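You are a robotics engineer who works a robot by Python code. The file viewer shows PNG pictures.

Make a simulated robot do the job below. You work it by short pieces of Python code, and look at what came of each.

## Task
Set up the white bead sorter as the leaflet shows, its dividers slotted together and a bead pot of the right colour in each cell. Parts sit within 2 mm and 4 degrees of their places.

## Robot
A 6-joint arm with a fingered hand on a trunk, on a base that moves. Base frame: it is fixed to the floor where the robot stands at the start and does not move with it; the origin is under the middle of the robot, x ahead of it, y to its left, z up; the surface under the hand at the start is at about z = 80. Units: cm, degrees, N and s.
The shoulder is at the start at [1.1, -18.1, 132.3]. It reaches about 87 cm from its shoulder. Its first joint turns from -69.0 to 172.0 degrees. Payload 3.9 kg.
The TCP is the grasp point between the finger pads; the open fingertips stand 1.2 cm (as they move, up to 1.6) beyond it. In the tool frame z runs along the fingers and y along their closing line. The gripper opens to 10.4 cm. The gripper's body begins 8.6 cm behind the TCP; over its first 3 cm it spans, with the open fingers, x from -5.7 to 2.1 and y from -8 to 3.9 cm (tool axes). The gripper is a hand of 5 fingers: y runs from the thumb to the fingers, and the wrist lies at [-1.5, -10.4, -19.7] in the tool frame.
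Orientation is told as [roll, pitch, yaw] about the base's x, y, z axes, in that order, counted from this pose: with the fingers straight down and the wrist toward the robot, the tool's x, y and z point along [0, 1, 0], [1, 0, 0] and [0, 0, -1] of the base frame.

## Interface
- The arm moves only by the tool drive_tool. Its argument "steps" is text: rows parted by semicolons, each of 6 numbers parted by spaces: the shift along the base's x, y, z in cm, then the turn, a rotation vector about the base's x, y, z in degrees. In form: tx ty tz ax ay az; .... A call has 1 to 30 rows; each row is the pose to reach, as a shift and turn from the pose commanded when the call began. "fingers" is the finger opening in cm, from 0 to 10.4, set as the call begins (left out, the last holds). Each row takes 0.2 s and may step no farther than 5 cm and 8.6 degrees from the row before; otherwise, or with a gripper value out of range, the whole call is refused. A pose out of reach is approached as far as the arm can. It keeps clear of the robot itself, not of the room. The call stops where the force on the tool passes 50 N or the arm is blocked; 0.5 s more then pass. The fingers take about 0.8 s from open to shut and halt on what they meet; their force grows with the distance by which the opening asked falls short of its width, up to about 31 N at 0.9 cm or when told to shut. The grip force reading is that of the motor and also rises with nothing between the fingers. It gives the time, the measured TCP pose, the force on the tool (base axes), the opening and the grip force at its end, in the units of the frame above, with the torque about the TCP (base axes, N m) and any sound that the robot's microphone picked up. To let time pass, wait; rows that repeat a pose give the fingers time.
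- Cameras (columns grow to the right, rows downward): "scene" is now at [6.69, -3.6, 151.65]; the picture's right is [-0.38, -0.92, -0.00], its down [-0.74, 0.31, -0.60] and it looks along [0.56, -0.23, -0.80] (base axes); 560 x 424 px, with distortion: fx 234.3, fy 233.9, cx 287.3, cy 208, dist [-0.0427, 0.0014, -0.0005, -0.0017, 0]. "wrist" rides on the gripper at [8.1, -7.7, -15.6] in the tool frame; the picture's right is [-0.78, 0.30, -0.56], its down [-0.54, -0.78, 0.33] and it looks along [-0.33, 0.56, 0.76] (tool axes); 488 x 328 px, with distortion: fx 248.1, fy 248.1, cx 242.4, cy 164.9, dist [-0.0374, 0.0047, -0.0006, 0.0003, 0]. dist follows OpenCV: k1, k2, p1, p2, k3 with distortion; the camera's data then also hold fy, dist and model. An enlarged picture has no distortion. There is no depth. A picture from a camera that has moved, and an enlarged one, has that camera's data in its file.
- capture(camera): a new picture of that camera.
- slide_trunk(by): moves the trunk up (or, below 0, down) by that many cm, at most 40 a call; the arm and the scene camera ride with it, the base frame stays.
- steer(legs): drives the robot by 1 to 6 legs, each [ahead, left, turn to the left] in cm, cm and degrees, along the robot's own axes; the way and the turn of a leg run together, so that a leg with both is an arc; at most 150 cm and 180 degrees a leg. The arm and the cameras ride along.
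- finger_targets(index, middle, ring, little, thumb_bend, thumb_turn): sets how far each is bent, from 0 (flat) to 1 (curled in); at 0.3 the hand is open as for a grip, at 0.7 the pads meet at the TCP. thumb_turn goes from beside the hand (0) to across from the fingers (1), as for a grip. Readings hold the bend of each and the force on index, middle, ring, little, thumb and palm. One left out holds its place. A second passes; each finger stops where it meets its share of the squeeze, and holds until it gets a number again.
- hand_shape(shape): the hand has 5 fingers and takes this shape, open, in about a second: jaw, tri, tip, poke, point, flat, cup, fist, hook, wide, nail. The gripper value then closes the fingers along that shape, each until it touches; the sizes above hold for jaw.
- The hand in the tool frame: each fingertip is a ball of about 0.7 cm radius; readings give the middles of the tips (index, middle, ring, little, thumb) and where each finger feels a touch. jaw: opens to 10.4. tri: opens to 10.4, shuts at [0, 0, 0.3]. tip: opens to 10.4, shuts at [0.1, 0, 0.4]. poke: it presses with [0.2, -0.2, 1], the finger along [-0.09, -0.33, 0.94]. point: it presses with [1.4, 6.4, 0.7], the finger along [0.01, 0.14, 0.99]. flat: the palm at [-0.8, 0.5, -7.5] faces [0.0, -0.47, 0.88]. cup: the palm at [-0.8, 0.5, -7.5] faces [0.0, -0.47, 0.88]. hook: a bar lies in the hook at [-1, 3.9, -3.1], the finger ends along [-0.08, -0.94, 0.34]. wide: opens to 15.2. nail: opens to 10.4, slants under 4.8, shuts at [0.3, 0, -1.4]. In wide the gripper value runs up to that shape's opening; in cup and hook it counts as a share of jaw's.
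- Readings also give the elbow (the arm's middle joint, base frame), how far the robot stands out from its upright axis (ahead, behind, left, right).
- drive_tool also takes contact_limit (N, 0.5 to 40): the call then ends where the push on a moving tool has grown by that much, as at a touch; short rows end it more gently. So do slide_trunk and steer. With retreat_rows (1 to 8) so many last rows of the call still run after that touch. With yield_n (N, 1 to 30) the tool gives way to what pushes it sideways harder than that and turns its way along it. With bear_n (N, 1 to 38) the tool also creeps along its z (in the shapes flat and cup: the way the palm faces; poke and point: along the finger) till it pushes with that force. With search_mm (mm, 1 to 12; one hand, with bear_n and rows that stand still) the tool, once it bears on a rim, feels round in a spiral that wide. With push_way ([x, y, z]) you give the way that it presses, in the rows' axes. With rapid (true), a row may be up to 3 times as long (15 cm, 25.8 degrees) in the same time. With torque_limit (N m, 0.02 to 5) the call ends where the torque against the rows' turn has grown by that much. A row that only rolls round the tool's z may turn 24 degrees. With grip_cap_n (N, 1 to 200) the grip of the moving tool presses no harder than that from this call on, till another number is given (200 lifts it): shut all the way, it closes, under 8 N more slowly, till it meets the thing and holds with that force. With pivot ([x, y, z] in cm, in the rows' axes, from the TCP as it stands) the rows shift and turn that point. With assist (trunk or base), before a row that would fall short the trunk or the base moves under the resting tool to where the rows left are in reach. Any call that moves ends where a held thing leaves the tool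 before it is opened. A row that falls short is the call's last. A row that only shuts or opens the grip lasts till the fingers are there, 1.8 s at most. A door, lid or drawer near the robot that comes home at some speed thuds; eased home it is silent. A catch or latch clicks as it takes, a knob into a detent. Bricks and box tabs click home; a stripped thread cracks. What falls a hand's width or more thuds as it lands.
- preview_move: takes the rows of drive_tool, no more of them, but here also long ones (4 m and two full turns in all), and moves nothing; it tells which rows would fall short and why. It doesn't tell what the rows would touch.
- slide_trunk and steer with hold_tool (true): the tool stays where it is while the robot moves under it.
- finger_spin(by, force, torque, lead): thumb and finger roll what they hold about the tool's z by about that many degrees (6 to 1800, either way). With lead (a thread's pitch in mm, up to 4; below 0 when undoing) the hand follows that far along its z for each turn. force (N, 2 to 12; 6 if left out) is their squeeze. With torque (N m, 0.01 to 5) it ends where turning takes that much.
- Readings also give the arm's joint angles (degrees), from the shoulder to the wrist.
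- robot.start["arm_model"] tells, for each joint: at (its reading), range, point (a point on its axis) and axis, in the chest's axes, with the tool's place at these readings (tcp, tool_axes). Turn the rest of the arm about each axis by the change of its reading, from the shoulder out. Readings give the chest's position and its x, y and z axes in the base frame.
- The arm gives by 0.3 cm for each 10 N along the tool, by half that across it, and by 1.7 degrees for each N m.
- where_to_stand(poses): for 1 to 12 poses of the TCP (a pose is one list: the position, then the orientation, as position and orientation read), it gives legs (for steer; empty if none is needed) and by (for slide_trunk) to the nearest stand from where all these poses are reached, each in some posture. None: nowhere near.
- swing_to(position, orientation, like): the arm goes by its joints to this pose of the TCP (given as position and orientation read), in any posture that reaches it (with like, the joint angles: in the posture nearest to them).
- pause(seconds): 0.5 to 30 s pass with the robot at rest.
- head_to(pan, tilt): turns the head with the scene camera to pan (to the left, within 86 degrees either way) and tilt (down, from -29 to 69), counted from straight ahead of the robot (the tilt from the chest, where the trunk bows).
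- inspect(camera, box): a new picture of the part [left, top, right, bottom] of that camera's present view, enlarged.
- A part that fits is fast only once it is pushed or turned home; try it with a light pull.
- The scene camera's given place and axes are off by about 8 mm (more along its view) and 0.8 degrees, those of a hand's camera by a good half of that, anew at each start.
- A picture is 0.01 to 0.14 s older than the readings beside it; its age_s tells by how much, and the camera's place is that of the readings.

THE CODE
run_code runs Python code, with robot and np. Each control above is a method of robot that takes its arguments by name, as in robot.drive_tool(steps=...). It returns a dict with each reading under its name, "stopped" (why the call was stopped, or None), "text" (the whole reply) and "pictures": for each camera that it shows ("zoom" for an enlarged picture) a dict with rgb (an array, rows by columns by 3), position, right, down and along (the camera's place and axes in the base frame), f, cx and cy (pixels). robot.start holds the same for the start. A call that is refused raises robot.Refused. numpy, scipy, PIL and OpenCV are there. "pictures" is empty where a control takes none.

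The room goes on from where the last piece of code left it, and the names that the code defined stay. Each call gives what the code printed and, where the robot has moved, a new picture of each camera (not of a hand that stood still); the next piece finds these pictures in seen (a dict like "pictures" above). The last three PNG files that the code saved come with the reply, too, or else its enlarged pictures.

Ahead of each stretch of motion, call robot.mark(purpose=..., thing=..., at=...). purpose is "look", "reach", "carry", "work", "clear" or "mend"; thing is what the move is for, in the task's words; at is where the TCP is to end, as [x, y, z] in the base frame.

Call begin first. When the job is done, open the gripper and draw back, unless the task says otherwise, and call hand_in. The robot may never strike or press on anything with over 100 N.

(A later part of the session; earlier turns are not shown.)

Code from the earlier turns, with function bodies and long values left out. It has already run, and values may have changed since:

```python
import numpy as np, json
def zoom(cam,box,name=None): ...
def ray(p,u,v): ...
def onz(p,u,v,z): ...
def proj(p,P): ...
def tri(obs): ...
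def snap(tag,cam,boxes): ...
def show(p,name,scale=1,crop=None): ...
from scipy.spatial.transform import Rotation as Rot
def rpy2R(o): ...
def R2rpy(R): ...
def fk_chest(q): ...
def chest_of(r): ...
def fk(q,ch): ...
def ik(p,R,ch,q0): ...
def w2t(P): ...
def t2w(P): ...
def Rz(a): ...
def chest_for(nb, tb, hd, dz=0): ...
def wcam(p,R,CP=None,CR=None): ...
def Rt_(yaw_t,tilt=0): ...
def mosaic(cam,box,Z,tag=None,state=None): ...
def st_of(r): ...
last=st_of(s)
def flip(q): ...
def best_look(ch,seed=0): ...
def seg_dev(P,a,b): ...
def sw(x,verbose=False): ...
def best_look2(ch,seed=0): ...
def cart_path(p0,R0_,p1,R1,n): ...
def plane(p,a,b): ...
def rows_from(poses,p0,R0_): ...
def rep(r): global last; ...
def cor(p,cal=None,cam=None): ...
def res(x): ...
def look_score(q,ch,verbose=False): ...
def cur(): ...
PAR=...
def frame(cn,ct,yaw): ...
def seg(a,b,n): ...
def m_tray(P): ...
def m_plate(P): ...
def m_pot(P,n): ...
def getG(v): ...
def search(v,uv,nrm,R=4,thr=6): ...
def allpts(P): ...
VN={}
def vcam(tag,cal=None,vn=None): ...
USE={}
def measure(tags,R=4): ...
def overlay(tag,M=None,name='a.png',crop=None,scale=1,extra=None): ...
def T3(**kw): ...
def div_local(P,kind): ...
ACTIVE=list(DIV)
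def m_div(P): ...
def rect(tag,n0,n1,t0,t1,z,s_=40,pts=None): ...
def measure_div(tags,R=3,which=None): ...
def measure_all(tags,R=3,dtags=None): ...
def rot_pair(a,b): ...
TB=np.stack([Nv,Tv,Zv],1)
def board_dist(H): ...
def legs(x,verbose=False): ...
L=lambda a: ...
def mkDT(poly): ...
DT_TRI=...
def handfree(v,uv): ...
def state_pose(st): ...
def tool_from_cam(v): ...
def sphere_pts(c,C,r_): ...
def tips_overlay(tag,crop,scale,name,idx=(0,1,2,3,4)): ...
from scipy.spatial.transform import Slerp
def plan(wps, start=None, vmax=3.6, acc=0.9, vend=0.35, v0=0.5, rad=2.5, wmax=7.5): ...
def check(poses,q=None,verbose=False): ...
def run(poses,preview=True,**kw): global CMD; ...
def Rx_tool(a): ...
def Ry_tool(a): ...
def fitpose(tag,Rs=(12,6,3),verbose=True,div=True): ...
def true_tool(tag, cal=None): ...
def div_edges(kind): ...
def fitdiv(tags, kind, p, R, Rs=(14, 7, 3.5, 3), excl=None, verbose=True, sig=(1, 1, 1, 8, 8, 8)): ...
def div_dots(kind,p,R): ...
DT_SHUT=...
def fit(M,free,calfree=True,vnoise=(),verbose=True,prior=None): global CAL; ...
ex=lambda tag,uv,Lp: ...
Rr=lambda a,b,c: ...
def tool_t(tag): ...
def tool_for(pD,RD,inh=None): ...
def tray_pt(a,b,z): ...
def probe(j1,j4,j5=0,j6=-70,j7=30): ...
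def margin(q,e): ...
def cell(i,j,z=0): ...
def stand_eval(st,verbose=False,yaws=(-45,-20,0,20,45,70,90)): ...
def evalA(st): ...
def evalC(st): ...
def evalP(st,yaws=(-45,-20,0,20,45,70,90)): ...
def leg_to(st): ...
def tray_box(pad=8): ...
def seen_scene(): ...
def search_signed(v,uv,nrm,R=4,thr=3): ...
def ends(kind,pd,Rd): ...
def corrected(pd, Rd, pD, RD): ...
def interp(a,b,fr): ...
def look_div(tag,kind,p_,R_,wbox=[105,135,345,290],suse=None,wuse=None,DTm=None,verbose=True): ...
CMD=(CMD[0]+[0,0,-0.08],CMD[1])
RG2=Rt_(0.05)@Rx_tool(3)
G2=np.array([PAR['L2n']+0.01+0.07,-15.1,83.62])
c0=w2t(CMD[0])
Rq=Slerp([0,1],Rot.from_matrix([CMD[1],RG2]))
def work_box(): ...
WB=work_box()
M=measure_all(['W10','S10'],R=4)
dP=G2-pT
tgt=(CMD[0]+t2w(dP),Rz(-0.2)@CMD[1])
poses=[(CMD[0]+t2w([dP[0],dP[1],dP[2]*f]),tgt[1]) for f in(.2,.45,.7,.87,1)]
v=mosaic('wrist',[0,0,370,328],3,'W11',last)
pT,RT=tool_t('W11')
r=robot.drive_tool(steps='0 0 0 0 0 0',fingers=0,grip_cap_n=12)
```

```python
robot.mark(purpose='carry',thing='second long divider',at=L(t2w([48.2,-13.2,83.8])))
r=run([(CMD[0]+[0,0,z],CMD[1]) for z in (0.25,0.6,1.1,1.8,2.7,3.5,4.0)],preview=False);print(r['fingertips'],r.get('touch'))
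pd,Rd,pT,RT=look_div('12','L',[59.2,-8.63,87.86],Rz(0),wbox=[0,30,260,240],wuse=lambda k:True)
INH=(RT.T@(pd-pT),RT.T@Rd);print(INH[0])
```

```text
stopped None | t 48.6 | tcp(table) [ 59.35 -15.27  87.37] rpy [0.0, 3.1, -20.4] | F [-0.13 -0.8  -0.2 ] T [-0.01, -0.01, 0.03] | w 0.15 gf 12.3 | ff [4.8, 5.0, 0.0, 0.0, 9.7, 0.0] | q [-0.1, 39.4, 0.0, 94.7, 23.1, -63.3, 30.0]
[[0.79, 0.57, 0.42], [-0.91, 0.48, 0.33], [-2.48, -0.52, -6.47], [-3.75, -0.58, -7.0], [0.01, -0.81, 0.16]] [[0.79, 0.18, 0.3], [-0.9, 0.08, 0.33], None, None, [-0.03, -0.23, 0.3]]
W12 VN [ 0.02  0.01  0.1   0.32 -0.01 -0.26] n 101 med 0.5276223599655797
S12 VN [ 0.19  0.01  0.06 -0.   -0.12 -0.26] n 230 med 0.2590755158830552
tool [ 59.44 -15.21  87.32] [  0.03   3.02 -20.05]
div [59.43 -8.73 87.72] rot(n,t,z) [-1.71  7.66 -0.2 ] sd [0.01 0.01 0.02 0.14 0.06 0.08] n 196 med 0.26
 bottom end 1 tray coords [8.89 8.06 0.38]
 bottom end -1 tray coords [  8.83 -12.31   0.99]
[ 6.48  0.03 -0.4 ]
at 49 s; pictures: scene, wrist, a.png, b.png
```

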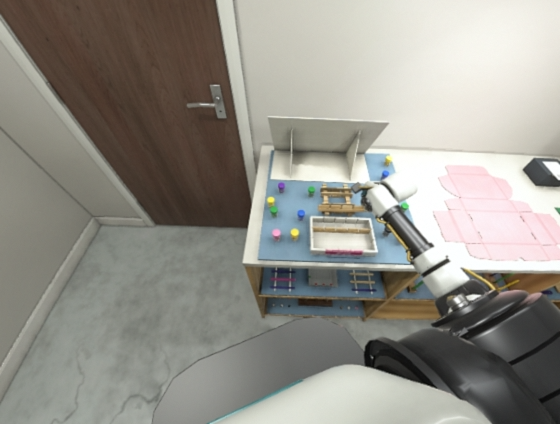

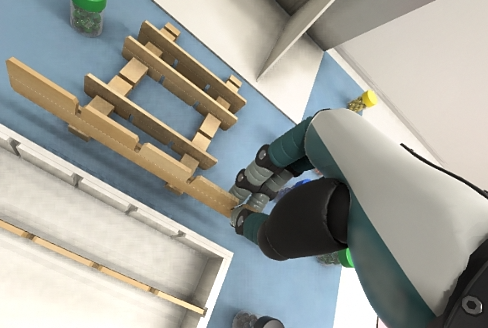

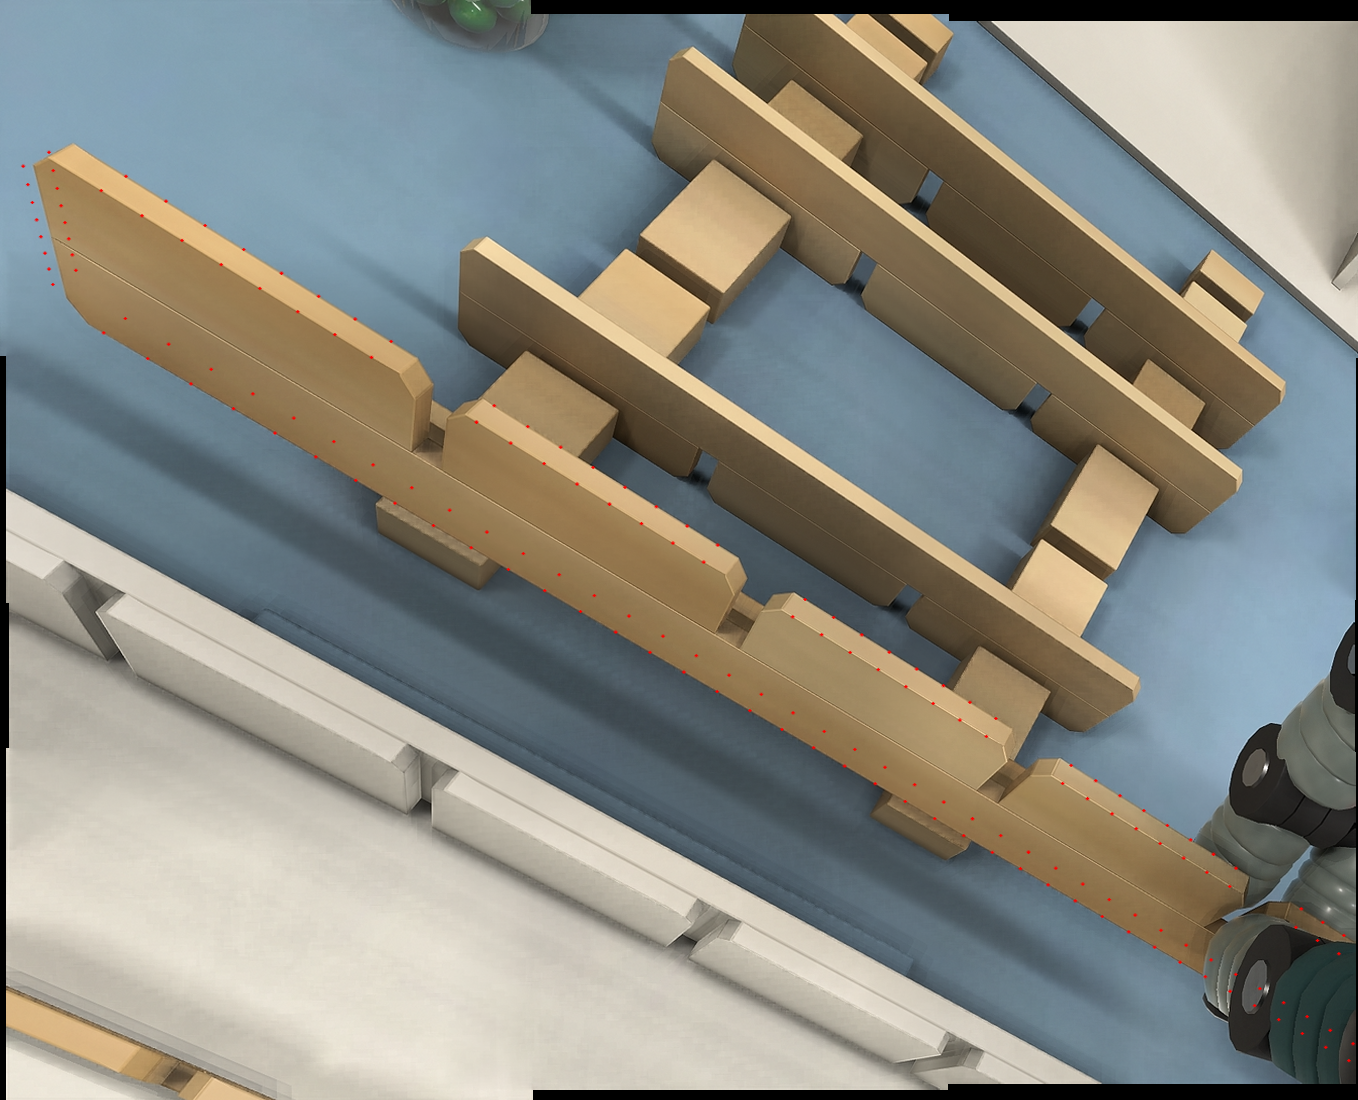

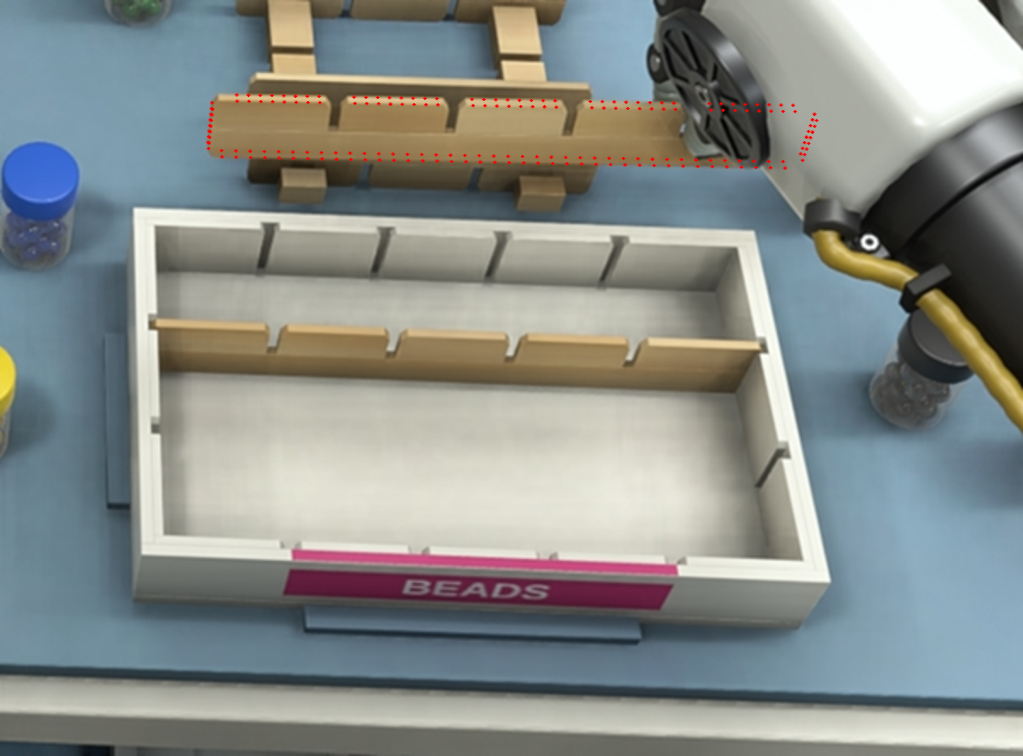

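```python
ACTIVE[:]=['S1','S2','S3','S4']
def refit(tags,Rs=(8,4,3),verbose=True,dt=True):
    for t in tags: VN.setdefault(t,np.zeros(6))
    for R_ in Rs:
        M=measure_all(tags,R=R_,dtags=tags if (dt and R_<=4) else []);fit(M,['tn','tt','tyaw'],calfree=False,vnoise=tags,verbose=False)
    if verbose: print('tray',round(PAR['tn'],2),round(PAR['tt'],2),round(PAR['tyaw'],2),{t:VN[t] for t in tags})
def look_div(tag,kind,p_=None,R_=None,wbox=[0,30,280,260],DTm=None,dt=True,Rs=(20,10,5,3.5,3),tray=True):
    v=mosaic('wrist',[0,0,370,328],3,'W'+tag,last);v['DT']=DT_SHUT if DTm is None else DTm
    v2=mosaic('scene',tray_box(14),6,'S'+tag,last)
    refit(['W'+tag,'S'+tag],dt=dt)
    pT,RT=tool_t('W'+tag);print('tool',pT,R2rpy(TB@RT))
    if p_ is None: p_,R_=pT+RT@INH[0],RT@INH[1]
    pd,Rd=fitdiv(['W'+tag,'S'+tag],kind,p_,R_,Rs=Rs)
    if tray: ends(kind,pd,Rd)
    overlay('W'+tag,name='a.png',extra=div_dots(kind,pd,Rd));overlay('S'+tag,name='b.png',extra=div_dots(kind,pd,Rd),scale=1.6)
    return pd,Rd,pT,RT
VN['W12']*=0;VN['S12']*=0;refit(['W12','S12']);pT,RT=tool_t('W12')
pd,Rd=fitdiv(['W12','S12'],'L',pd,Rd,Rs=(20,10,5,3));INH=(RT.T@(pd-pT),RT.T@Rd);print(pT,INH[0])
overlay('W12',name='a.png',extra=div_dots('L',pd,Rd))
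tgt=corrected(pd,Rd,tray_pt(-PAR['pitch']/2,0,84.35+2.71+0.55),Rz(PAR['tyaw']));pH=w2t(tgt[0]);print(pH,R2rpy(tgt[1]))
c0=w2t(CMD[0])
poses=plan([(c0+[-1.2,0.2,1.0],Slerp([0,1],Rot.from_matrix([CMD[1],tgt[1]]))(0.4).as_matrix(),1.5),(pH+[1.0,-0.1,0.9],tgt[1],1.2),(pH,tgt[1])],vmax=2.2,acc=0.5,vend=0.25)
for p,R in poses:
    pp,RR=w2t(p),TB.T@R;D=pp+(div_dots('L',*INH))@RR.T;print(pp,'div zmin',D[:,2].min().round(2))
check(poses,verbose=True)
```

```text
tray 50.1 -6.68 -0.34 {'W12': array([-0.02, -0.  , -0.06,  0.03,  0.08, -0.06]), 'S12': array([0.02, 0.02, 0.02, 0.02, 0.02, 0.02])}
div [59.36 -8.76 87.69] rot(n,t,z) [-1.71  7.99 -0.53] sd [0.01 0.01 0.02 0.11 0.08 0.07] n 203 med 0.26
[ 59.28 -15.19  87.43] [ 6.43  0.09 -0.27]
[ 48.14 -13.11  87.03] [  1.69  -5.   -20.58]
[ 58.74 -15.11  87.72] div zmin 85.07
[ 57.68 -14.92  88.15] div zmin 85.61
[ 56.09 -14.61  88.21] div zmin 85.75
[ 54.17 -14.22  88.14] div zmin 85.74
[ 52.45 -13.87  88.06] div zmin 85.72
[ 51.01 -13.58  88.  ] div zmin 85.71
[ 49.83 -13.35  87.92] div zmin 85.67
[ 48.97 -13.21  87.62] div zmin 85.37
[ 48.42 -13.14  87.27] div zmin 85.02
[ 48.14 -13.11  87.03] div zmin 84.77
ik worst 0.0 min [-29.57  40.39   0.    96.24   4.13 -61.21  32.32] max [ -2.38  45.78   0.   115.43  22.58 -50.02  57.17] maxstep 5.036251782757645
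at 49 s; pictures: a.png
```

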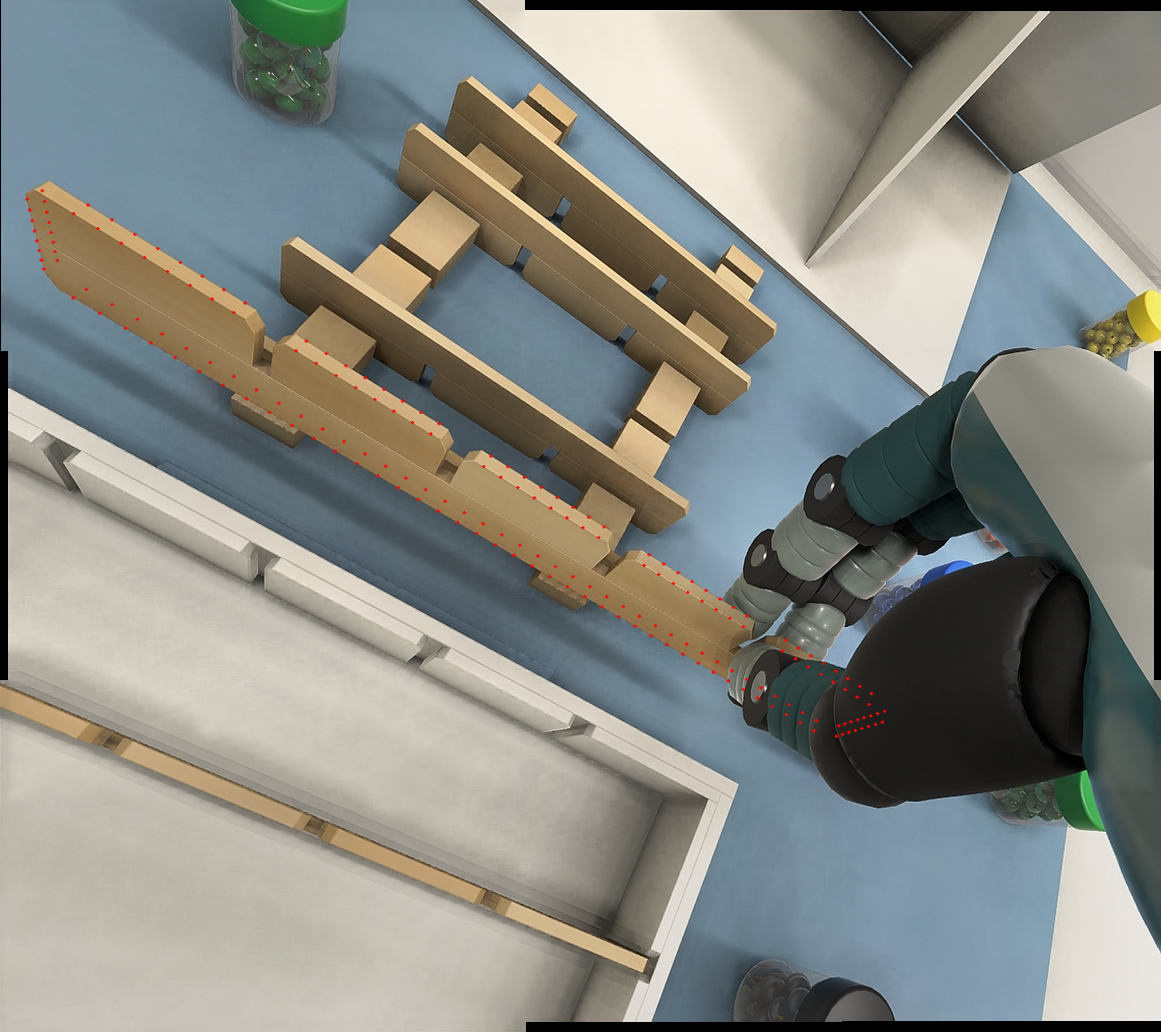

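```python
poses=[(p+[0,0,0.2],R) for p,R in poses]
r=run(poses);print(r['fingertips'],r.get('touch'))
pd,Rd,pT,RT=look_div('13','L');INH=(RT.T@(pd-pT),RT.T@Rd);print(INH[0])
```

```text
stopped None | t 51.6 | tcp(table) [ 47.9  -13.05  87.39] rpy [1.8, -4.6, -20.2] | F [0.47 0.18 0.1 ] T [0.01, -0.01, -0.02] | w 0.15 gf 12.0 | ff [4.8, 4.9, 0.0, 0.1, 9.7, 0.0] | q [-29.8, 44.7, 0.0, 116.8, 4.7, -51.3, 57.2]
[[0.79, 0.57, 0.42], [-0.91, 0.48, 0.33], [-2.48, -0.52, -6.47], [-3.75, -0.58, -7.0], [0.01, -0.81, 0.16]] [[0.86, 0.11, 0.26], [-0.86, 0.08, 0.33], None, None, [-0.05, -0.2, 0.28]]
tray 50.1 -6.68 -0.28 {'W13': array([ 0.04, -0.11, -0.06, -0.07,  0.07, -0.01]), 'S13': array([ 0.03,  0.01,  0.01,  0.  ,  0.01, -0.  ])}
tool [ 48.05 -13.02  87.39] [  1.84  -4.59 -20.26]
div [48.04 -6.66 87.9 ] rot(n,t,z) [ 0.61 -0.49  0.08] sd [0.01 0.02 0.02 0.17 0.08 0.1 ] n 204 med 0.26
 bottom end 1 tray coords [-2.11 10.23  0.94]
 bottom end -1 tray coords [ -1.98 -10.15   0.72]
[ 6.37  0.07 -0.3 ]
at 52 s; pictures: scene, wrist, a.png, b.png
```

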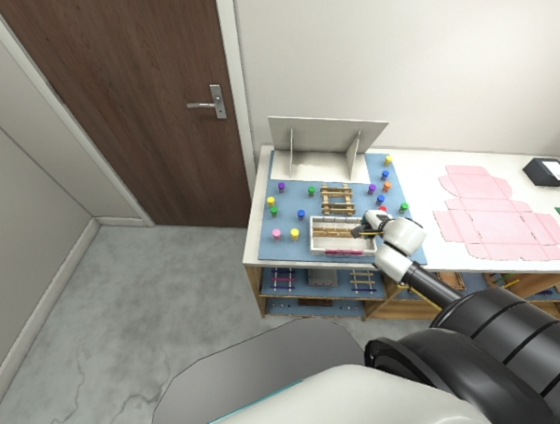

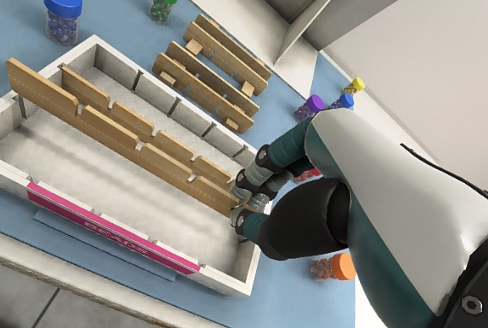

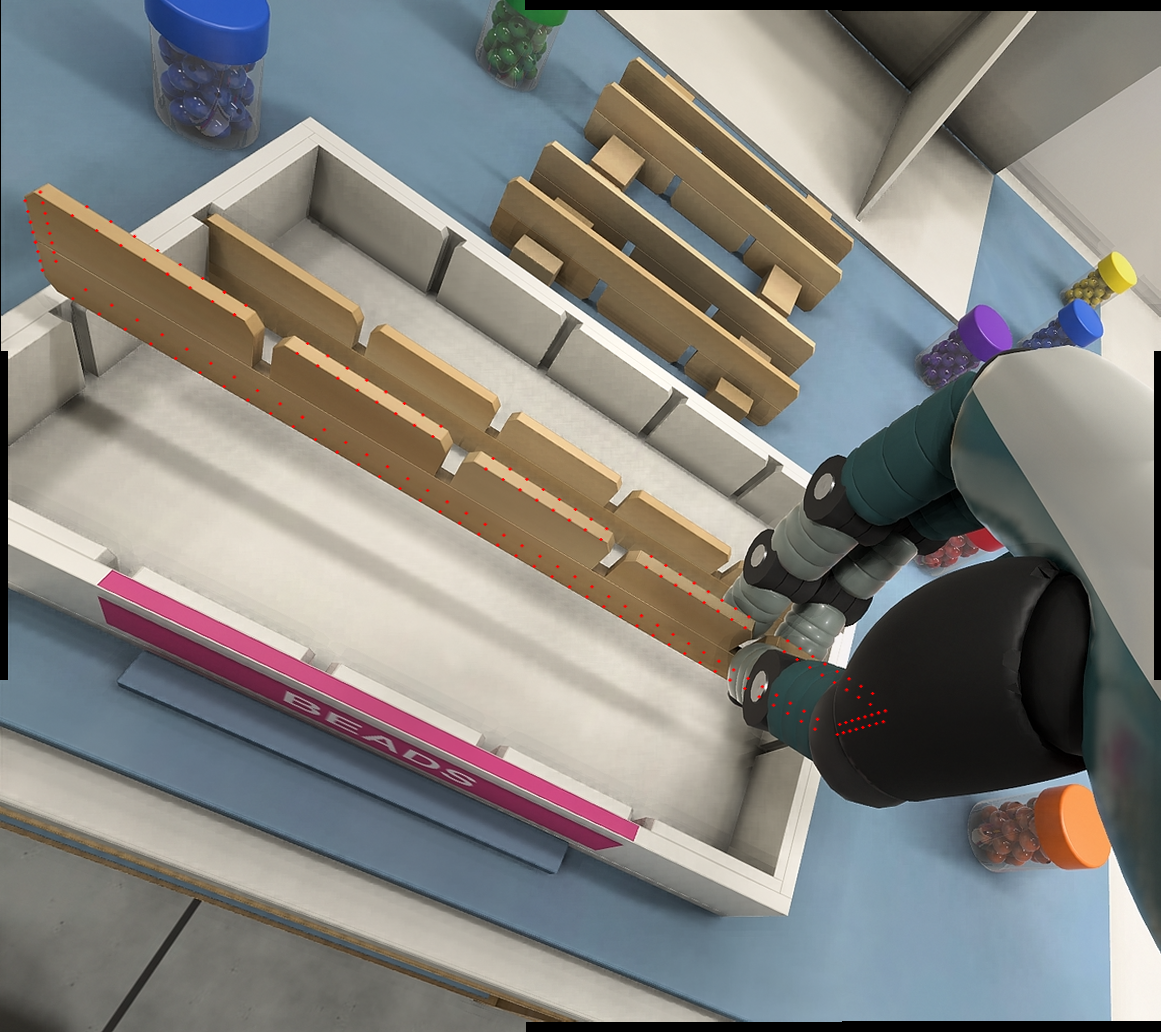

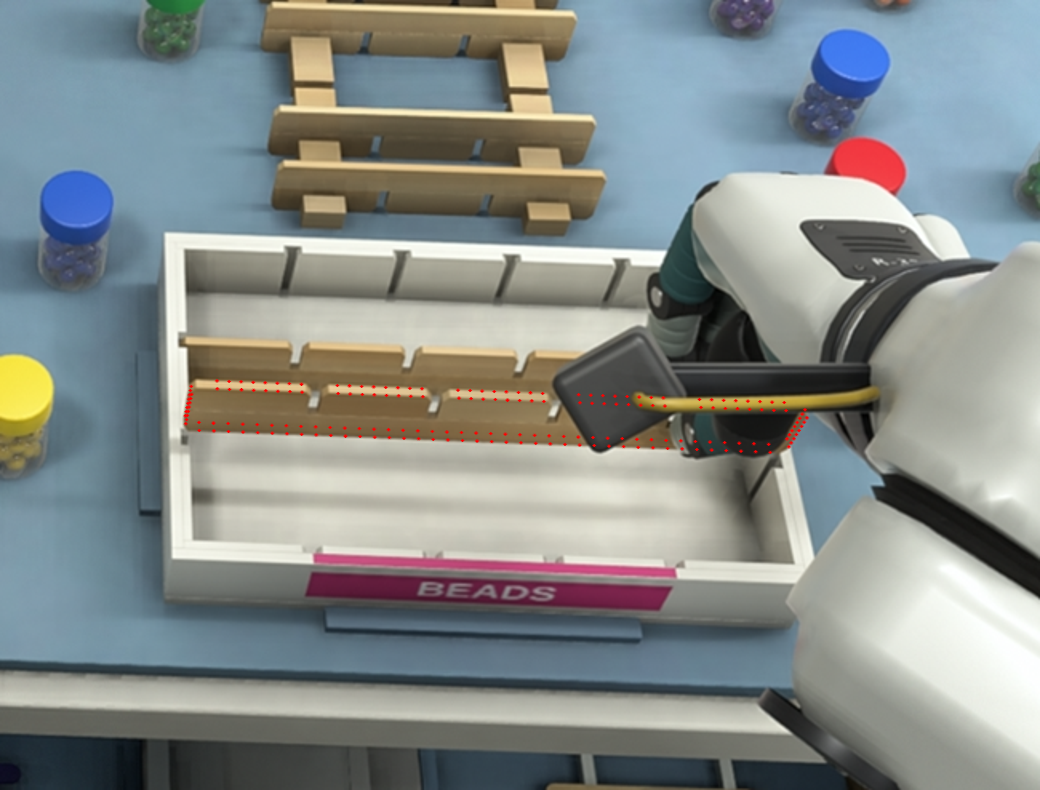

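```python
tgt=corrected(pd,Rd,tray_pt(-PAR['pitch']/2,0,84.35+2.71+0.15),Rz(PAR['tyaw']))
r=run(interp(CMD,tgt,[.35,.75,1]),preview=False)
pd,Rd,pT,RT=look_div('14','L',Rs=(8,5,3));INH=(RT.T@(pd-pT),RT.T@Rd);print(INH[0])
```

```text
stopped None | t 52.5 | tcp(table) [ 48.21 -13.13  86.66] rpy [1.4, -4.5, -20.7] | F [-0.04  0.09  0.2 ] T [0.01, -0.02, 0.02] | w 0.02 gf 11.8 | ff [4.1, 5.1, 0.1, 0.0, 9.2, 0.1] | q [-28.5, 42.5, 0.0, 115.6, 4.1, -51.7, 55.3]
tray 50.1 -6.68 -0.28 {'W14': array([ 0.03, -0.05, -0.04, -0.07,  0.02, -0.01]), 'S14': array([ 0.01,  0.01,  0.  ,  0.01,  0.02, -0.  ])}
tool [ 48.22 -13.06  86.78] [  1.37  -4.6  -20.73]
div [48.18 -6.7  87.26] rot(n,t,z) [0.74 0.32 0.61] sd [0.05 0.02 0.09 0.28 0.23 0.16] n 201 med 0.33
 bottom end 1 tray coords [-2.09 10.19  0.32]
 bottom end -1 tray coords [ -1.78 -10.18   0.06]
[ 6.36 -0.01 -0.33]
at 53 s; pictures: scene, wrist, a.png, b.png
```

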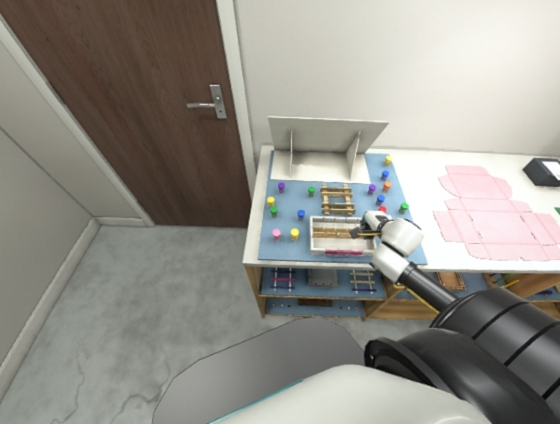

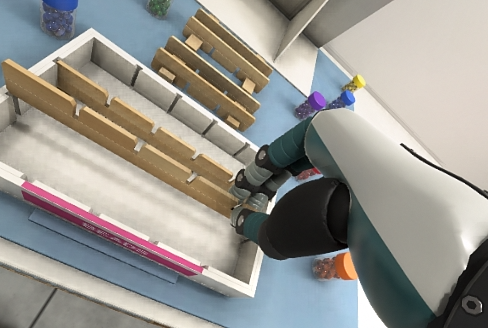

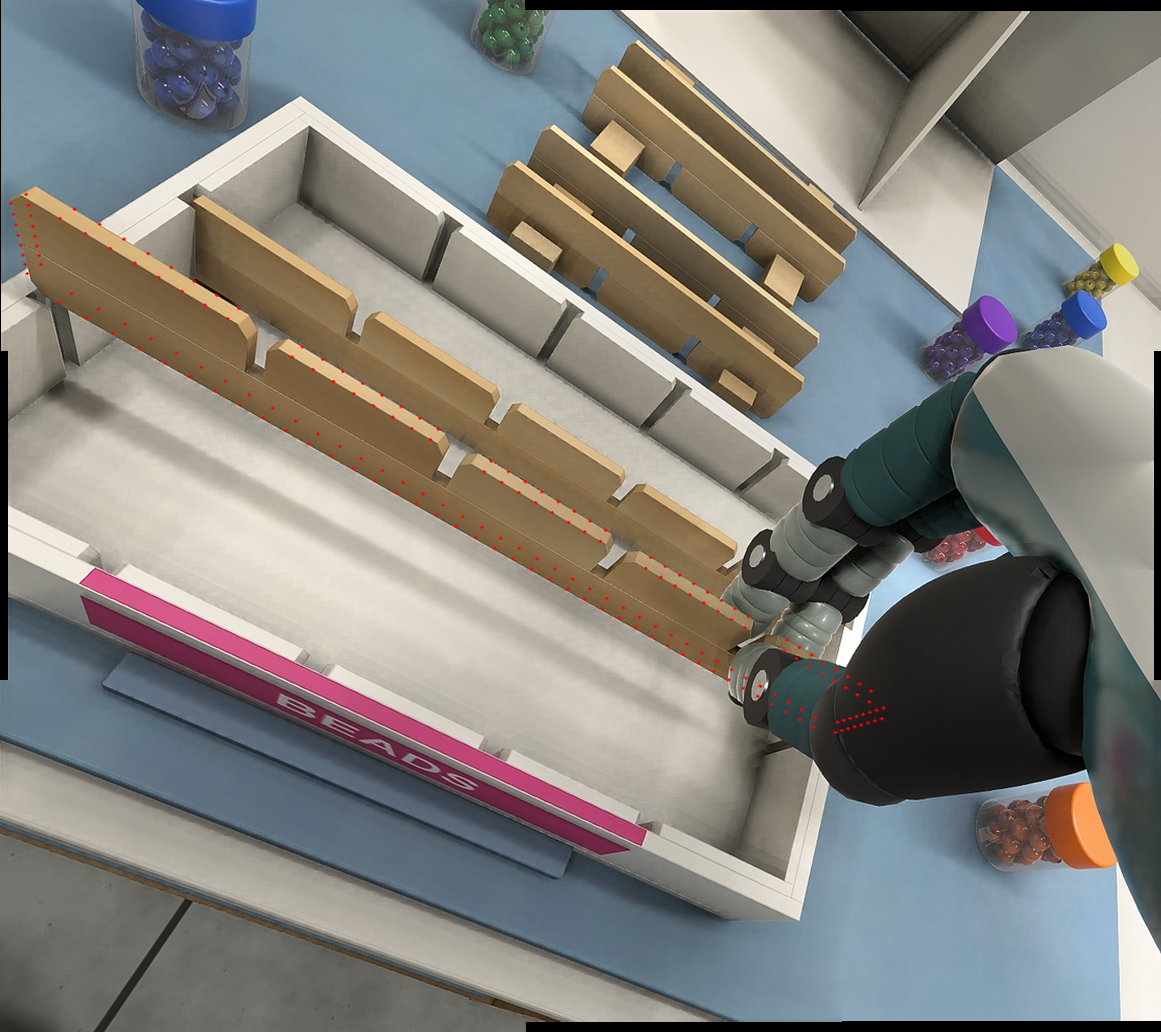

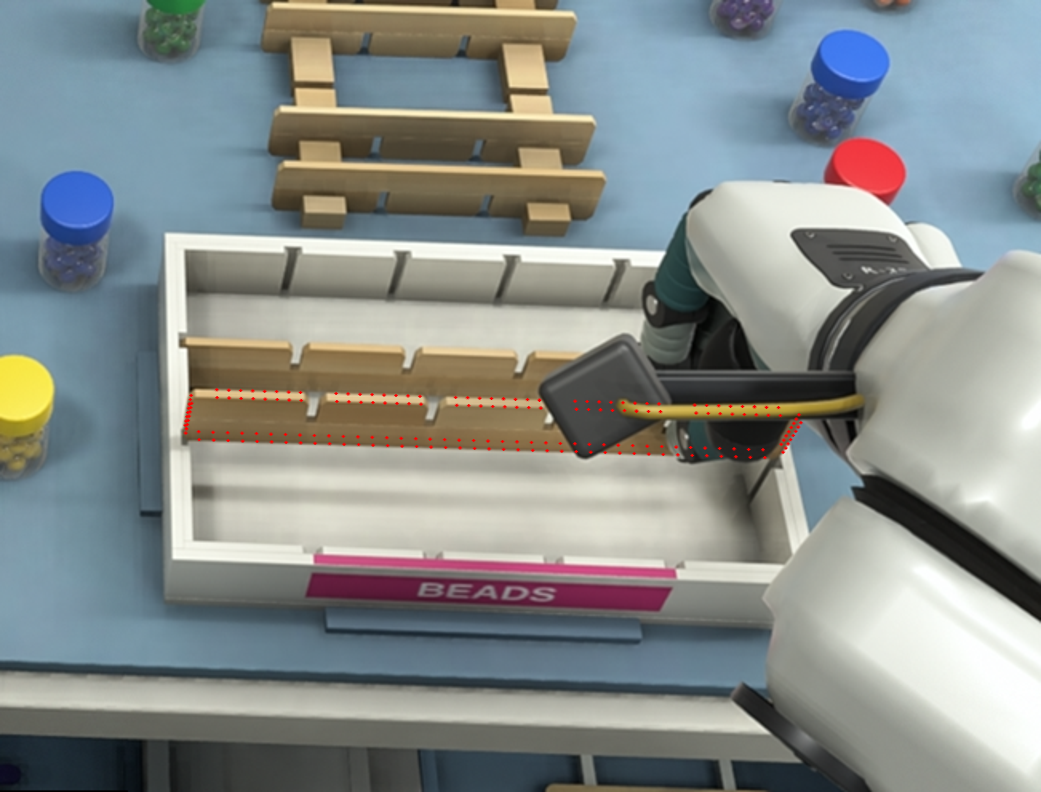

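```python
pd,Rd=fitdiv(['W14','S14'],'L',pd,Rd,Rs=(14,10,7,5,3));ends('L',pd,Rd)
print(last['fingertips'],last.get('touch'))
overlay('S14',name='b.png',extra=div_dots('L',pd,Rd),scale=3,crop=(80,210,520,310))
```

```text
div [48.2  -6.71 87.23] rot(n,t,z) [0.67 0.37 0.57] sd [0.01 0.02 0.02 0.18 0.09 0.1 ] n 204 med 0.31
 bottom end 1 tray coords [-2.07 10.19  0.29]
 bottom end -1 tray coords [ -1.77 -10.19   0.05]
[[0.92, 0.65, 0.35], [-0.87, 0.61, 0.39], [-2.48, -0.52, -6.47], [-3.75, -0.58, -7.0], [-0.1, -0.71, 0.21]] [[0.85, 0.11, 0.23], [-0.83, 0.1, 0.35], None, None, [-0.11, -0.22, 0.23]]
at 53 s; pictures: b.png
```

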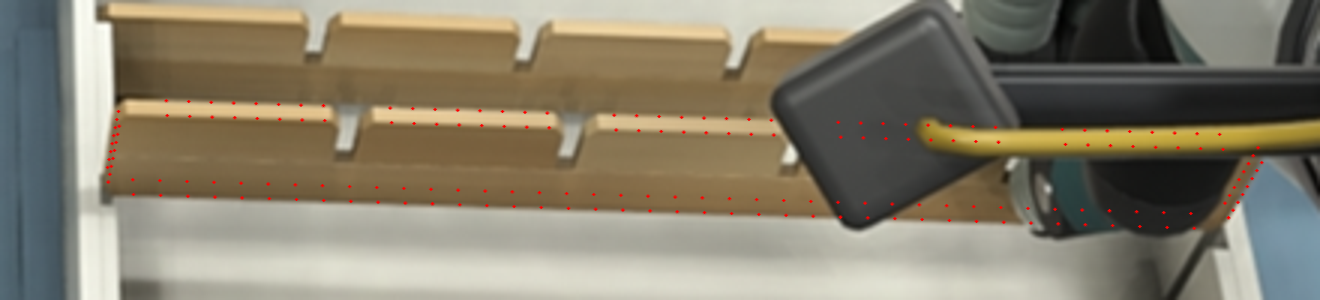

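```python
tgt=corrected(pd,Rd,tray_pt(-PAR['pitch']/2,0,87.25),Rz(PAR['tyaw']))
poses=[tgt,(tgt[0]+[0,0,-0.08],tgt[1])]+[(tgt[0]+[0,0,-z],tgt[1]) for z in (0.25,0.45,0.7)]
r=run(poses,preview=False,contact_limit=3)
pd,Rd,pT,RT=look_div('15','L',Rs=(14,10,7,5,3));INH=(RT.T@(pd-pT),RT.T@Rd);print(INH[0])
```

```text
stopped None | t 54.1 | tcp(table) [ 48.11 -13.07  86.15] rpy [0.4, -4.7, -21.6] | F [-0.04  0.09  0.9 ] T [-0.02, -0.02, -0.01] | w 0.01 gf 12.1 | ff [4.0, 5.9, 0.0, 0.1, 9.3, 0.0] | q [-27.4, 39.5, 0.0, 115.0, 2.0, -53.1, 53.6]
tray 50.11 -6.68 -0.29 {'W15': array([-0.  , -0.08,  0.09, -0.03,  0.01,  0.01]), 'S15': array([ 0.06,  0.04,  0.  ,  0.03, -0.02,  0.01])}
tool [ 48.02 -13.    86.22] [  0.39  -4.72 -21.61]
div [48.06 -6.63 86.29] rot(n,t,z) [-2.7  -1.12 -0.02] sd [0.03 0.02 0.05 0.31 0.11 0.17] n 175 med 0.36
 bottom end 1 tray coords [-2.04 10.09 -1.25]
 bottom end -1 tray coords [ -1.95 -10.27  -0.29]
[ 6.37 -0.07 -0.04]
at 54 s; pictures: scene, wrist, a.png, b.png
```

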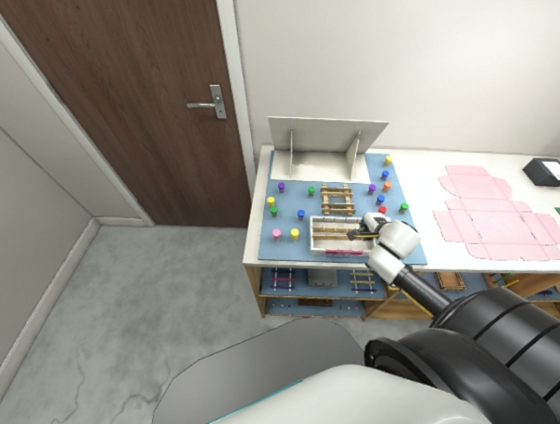

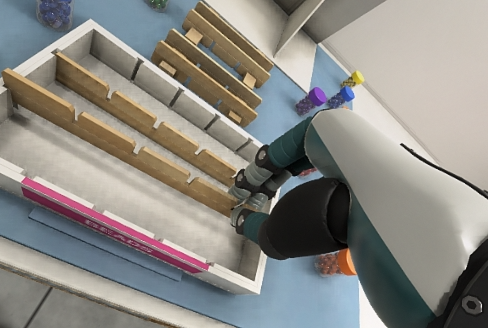

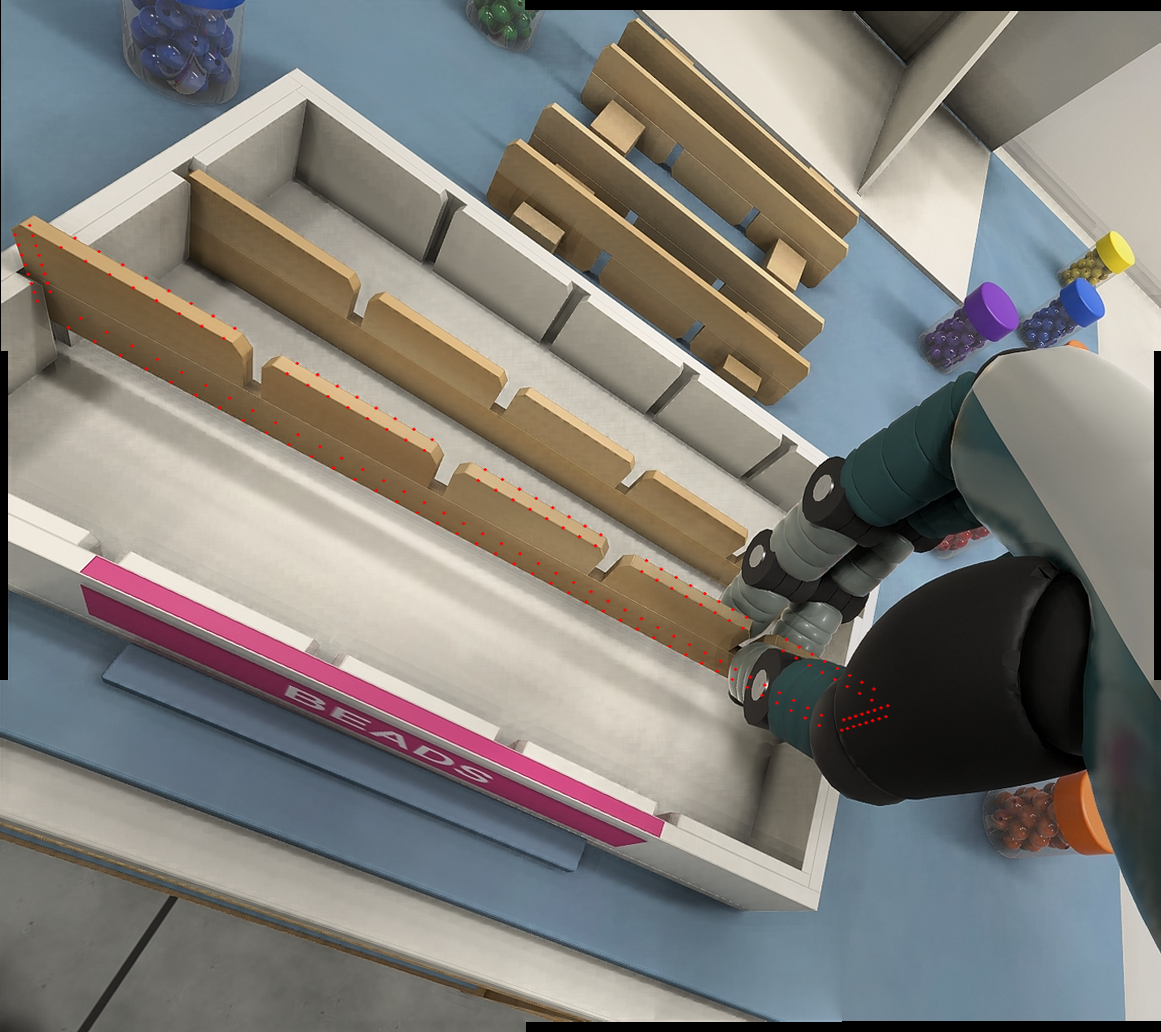

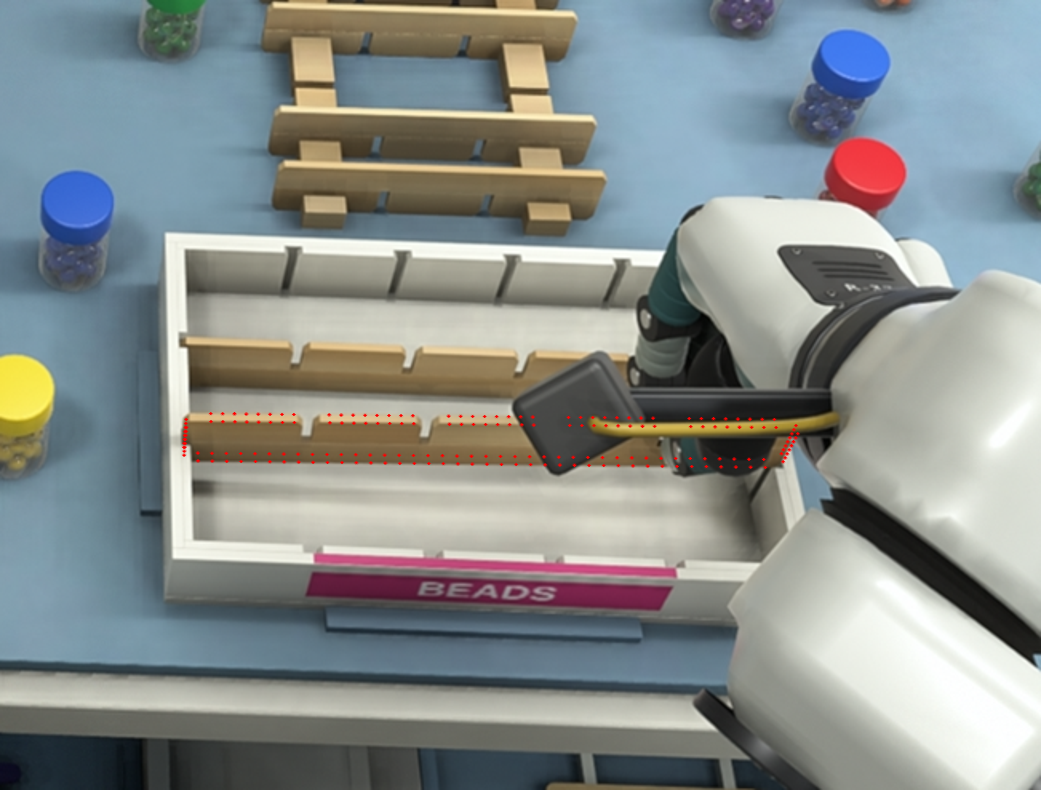

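```python
tgt=corrected(pd,Rd,tray_pt(-PAR['pitch']/2,0.03,85.7),Rr(-0.6,-0.5,PAR['tyaw']));print(w2t(tgt[0])-w2t(CMD[0]))
poses=interp(CMD,tgt,[.3,.65,1])+[(tgt[0]+[0,0,-z],tgt[1]) for z in (0.4,0.8,1.1,1.3,1.45,1.6)]
r=run(poses,preview=False,contact_limit=5);print(r.get('touch'))
pd,Rd,pT,RT=look_div('16','L',tray_pt(-2,0,84.35),Rz(PAR['tyaw']),Rs=(14,10,7,5,3))
```

```text
[ 0.02  0.   -0.83]
stopped None | t 56.2 | tcp(table) [ 48.05 -12.98  83.8 ] rpy [2.9, -4.0, -21.7] | F [ 0.16 -0.15  3.2 ] T [-0.01, -0.01, 0.02] | w 0.0 gf 11.9 | ff [4.2, 6.3, 0.0, 0.0, 10.3, 0.1] | q [-26.5, 37.2, 0.0, 110.7, 3.6, -48.4, 51.8]
[[0.92, 0.01, 0.44], [-0.91, 0.09, 0.31], None, None, [0.02, -0.14, 0.3]]
tray 50.1 -6.66 -0.33 {'W16': array([ 0.06, -0.1 ,  0.01, -0.01,  0.04, -0.01]), 'S16': array([ 0.06,  0.04,  0.02,  0.03, -0.02,  0.01])}
tool [ 48.06 -13.02  83.82] [  2.89  -4.03 -21.78]
div [48.3  -6.81 83.98] rot(n,t,z) [ 0.47  0.4  -0.12] sd [0.08 0.03 0.13 0.43 0.29 0.24] n 172 med 0.18
 bottom end 1 tray coords [-1.86 10.06 -3.  ]
 bottom end -1 tray coords [ -1.78 -10.32  -3.16]
at 56 s; pictures: scene, wrist, a.png, b.png
```

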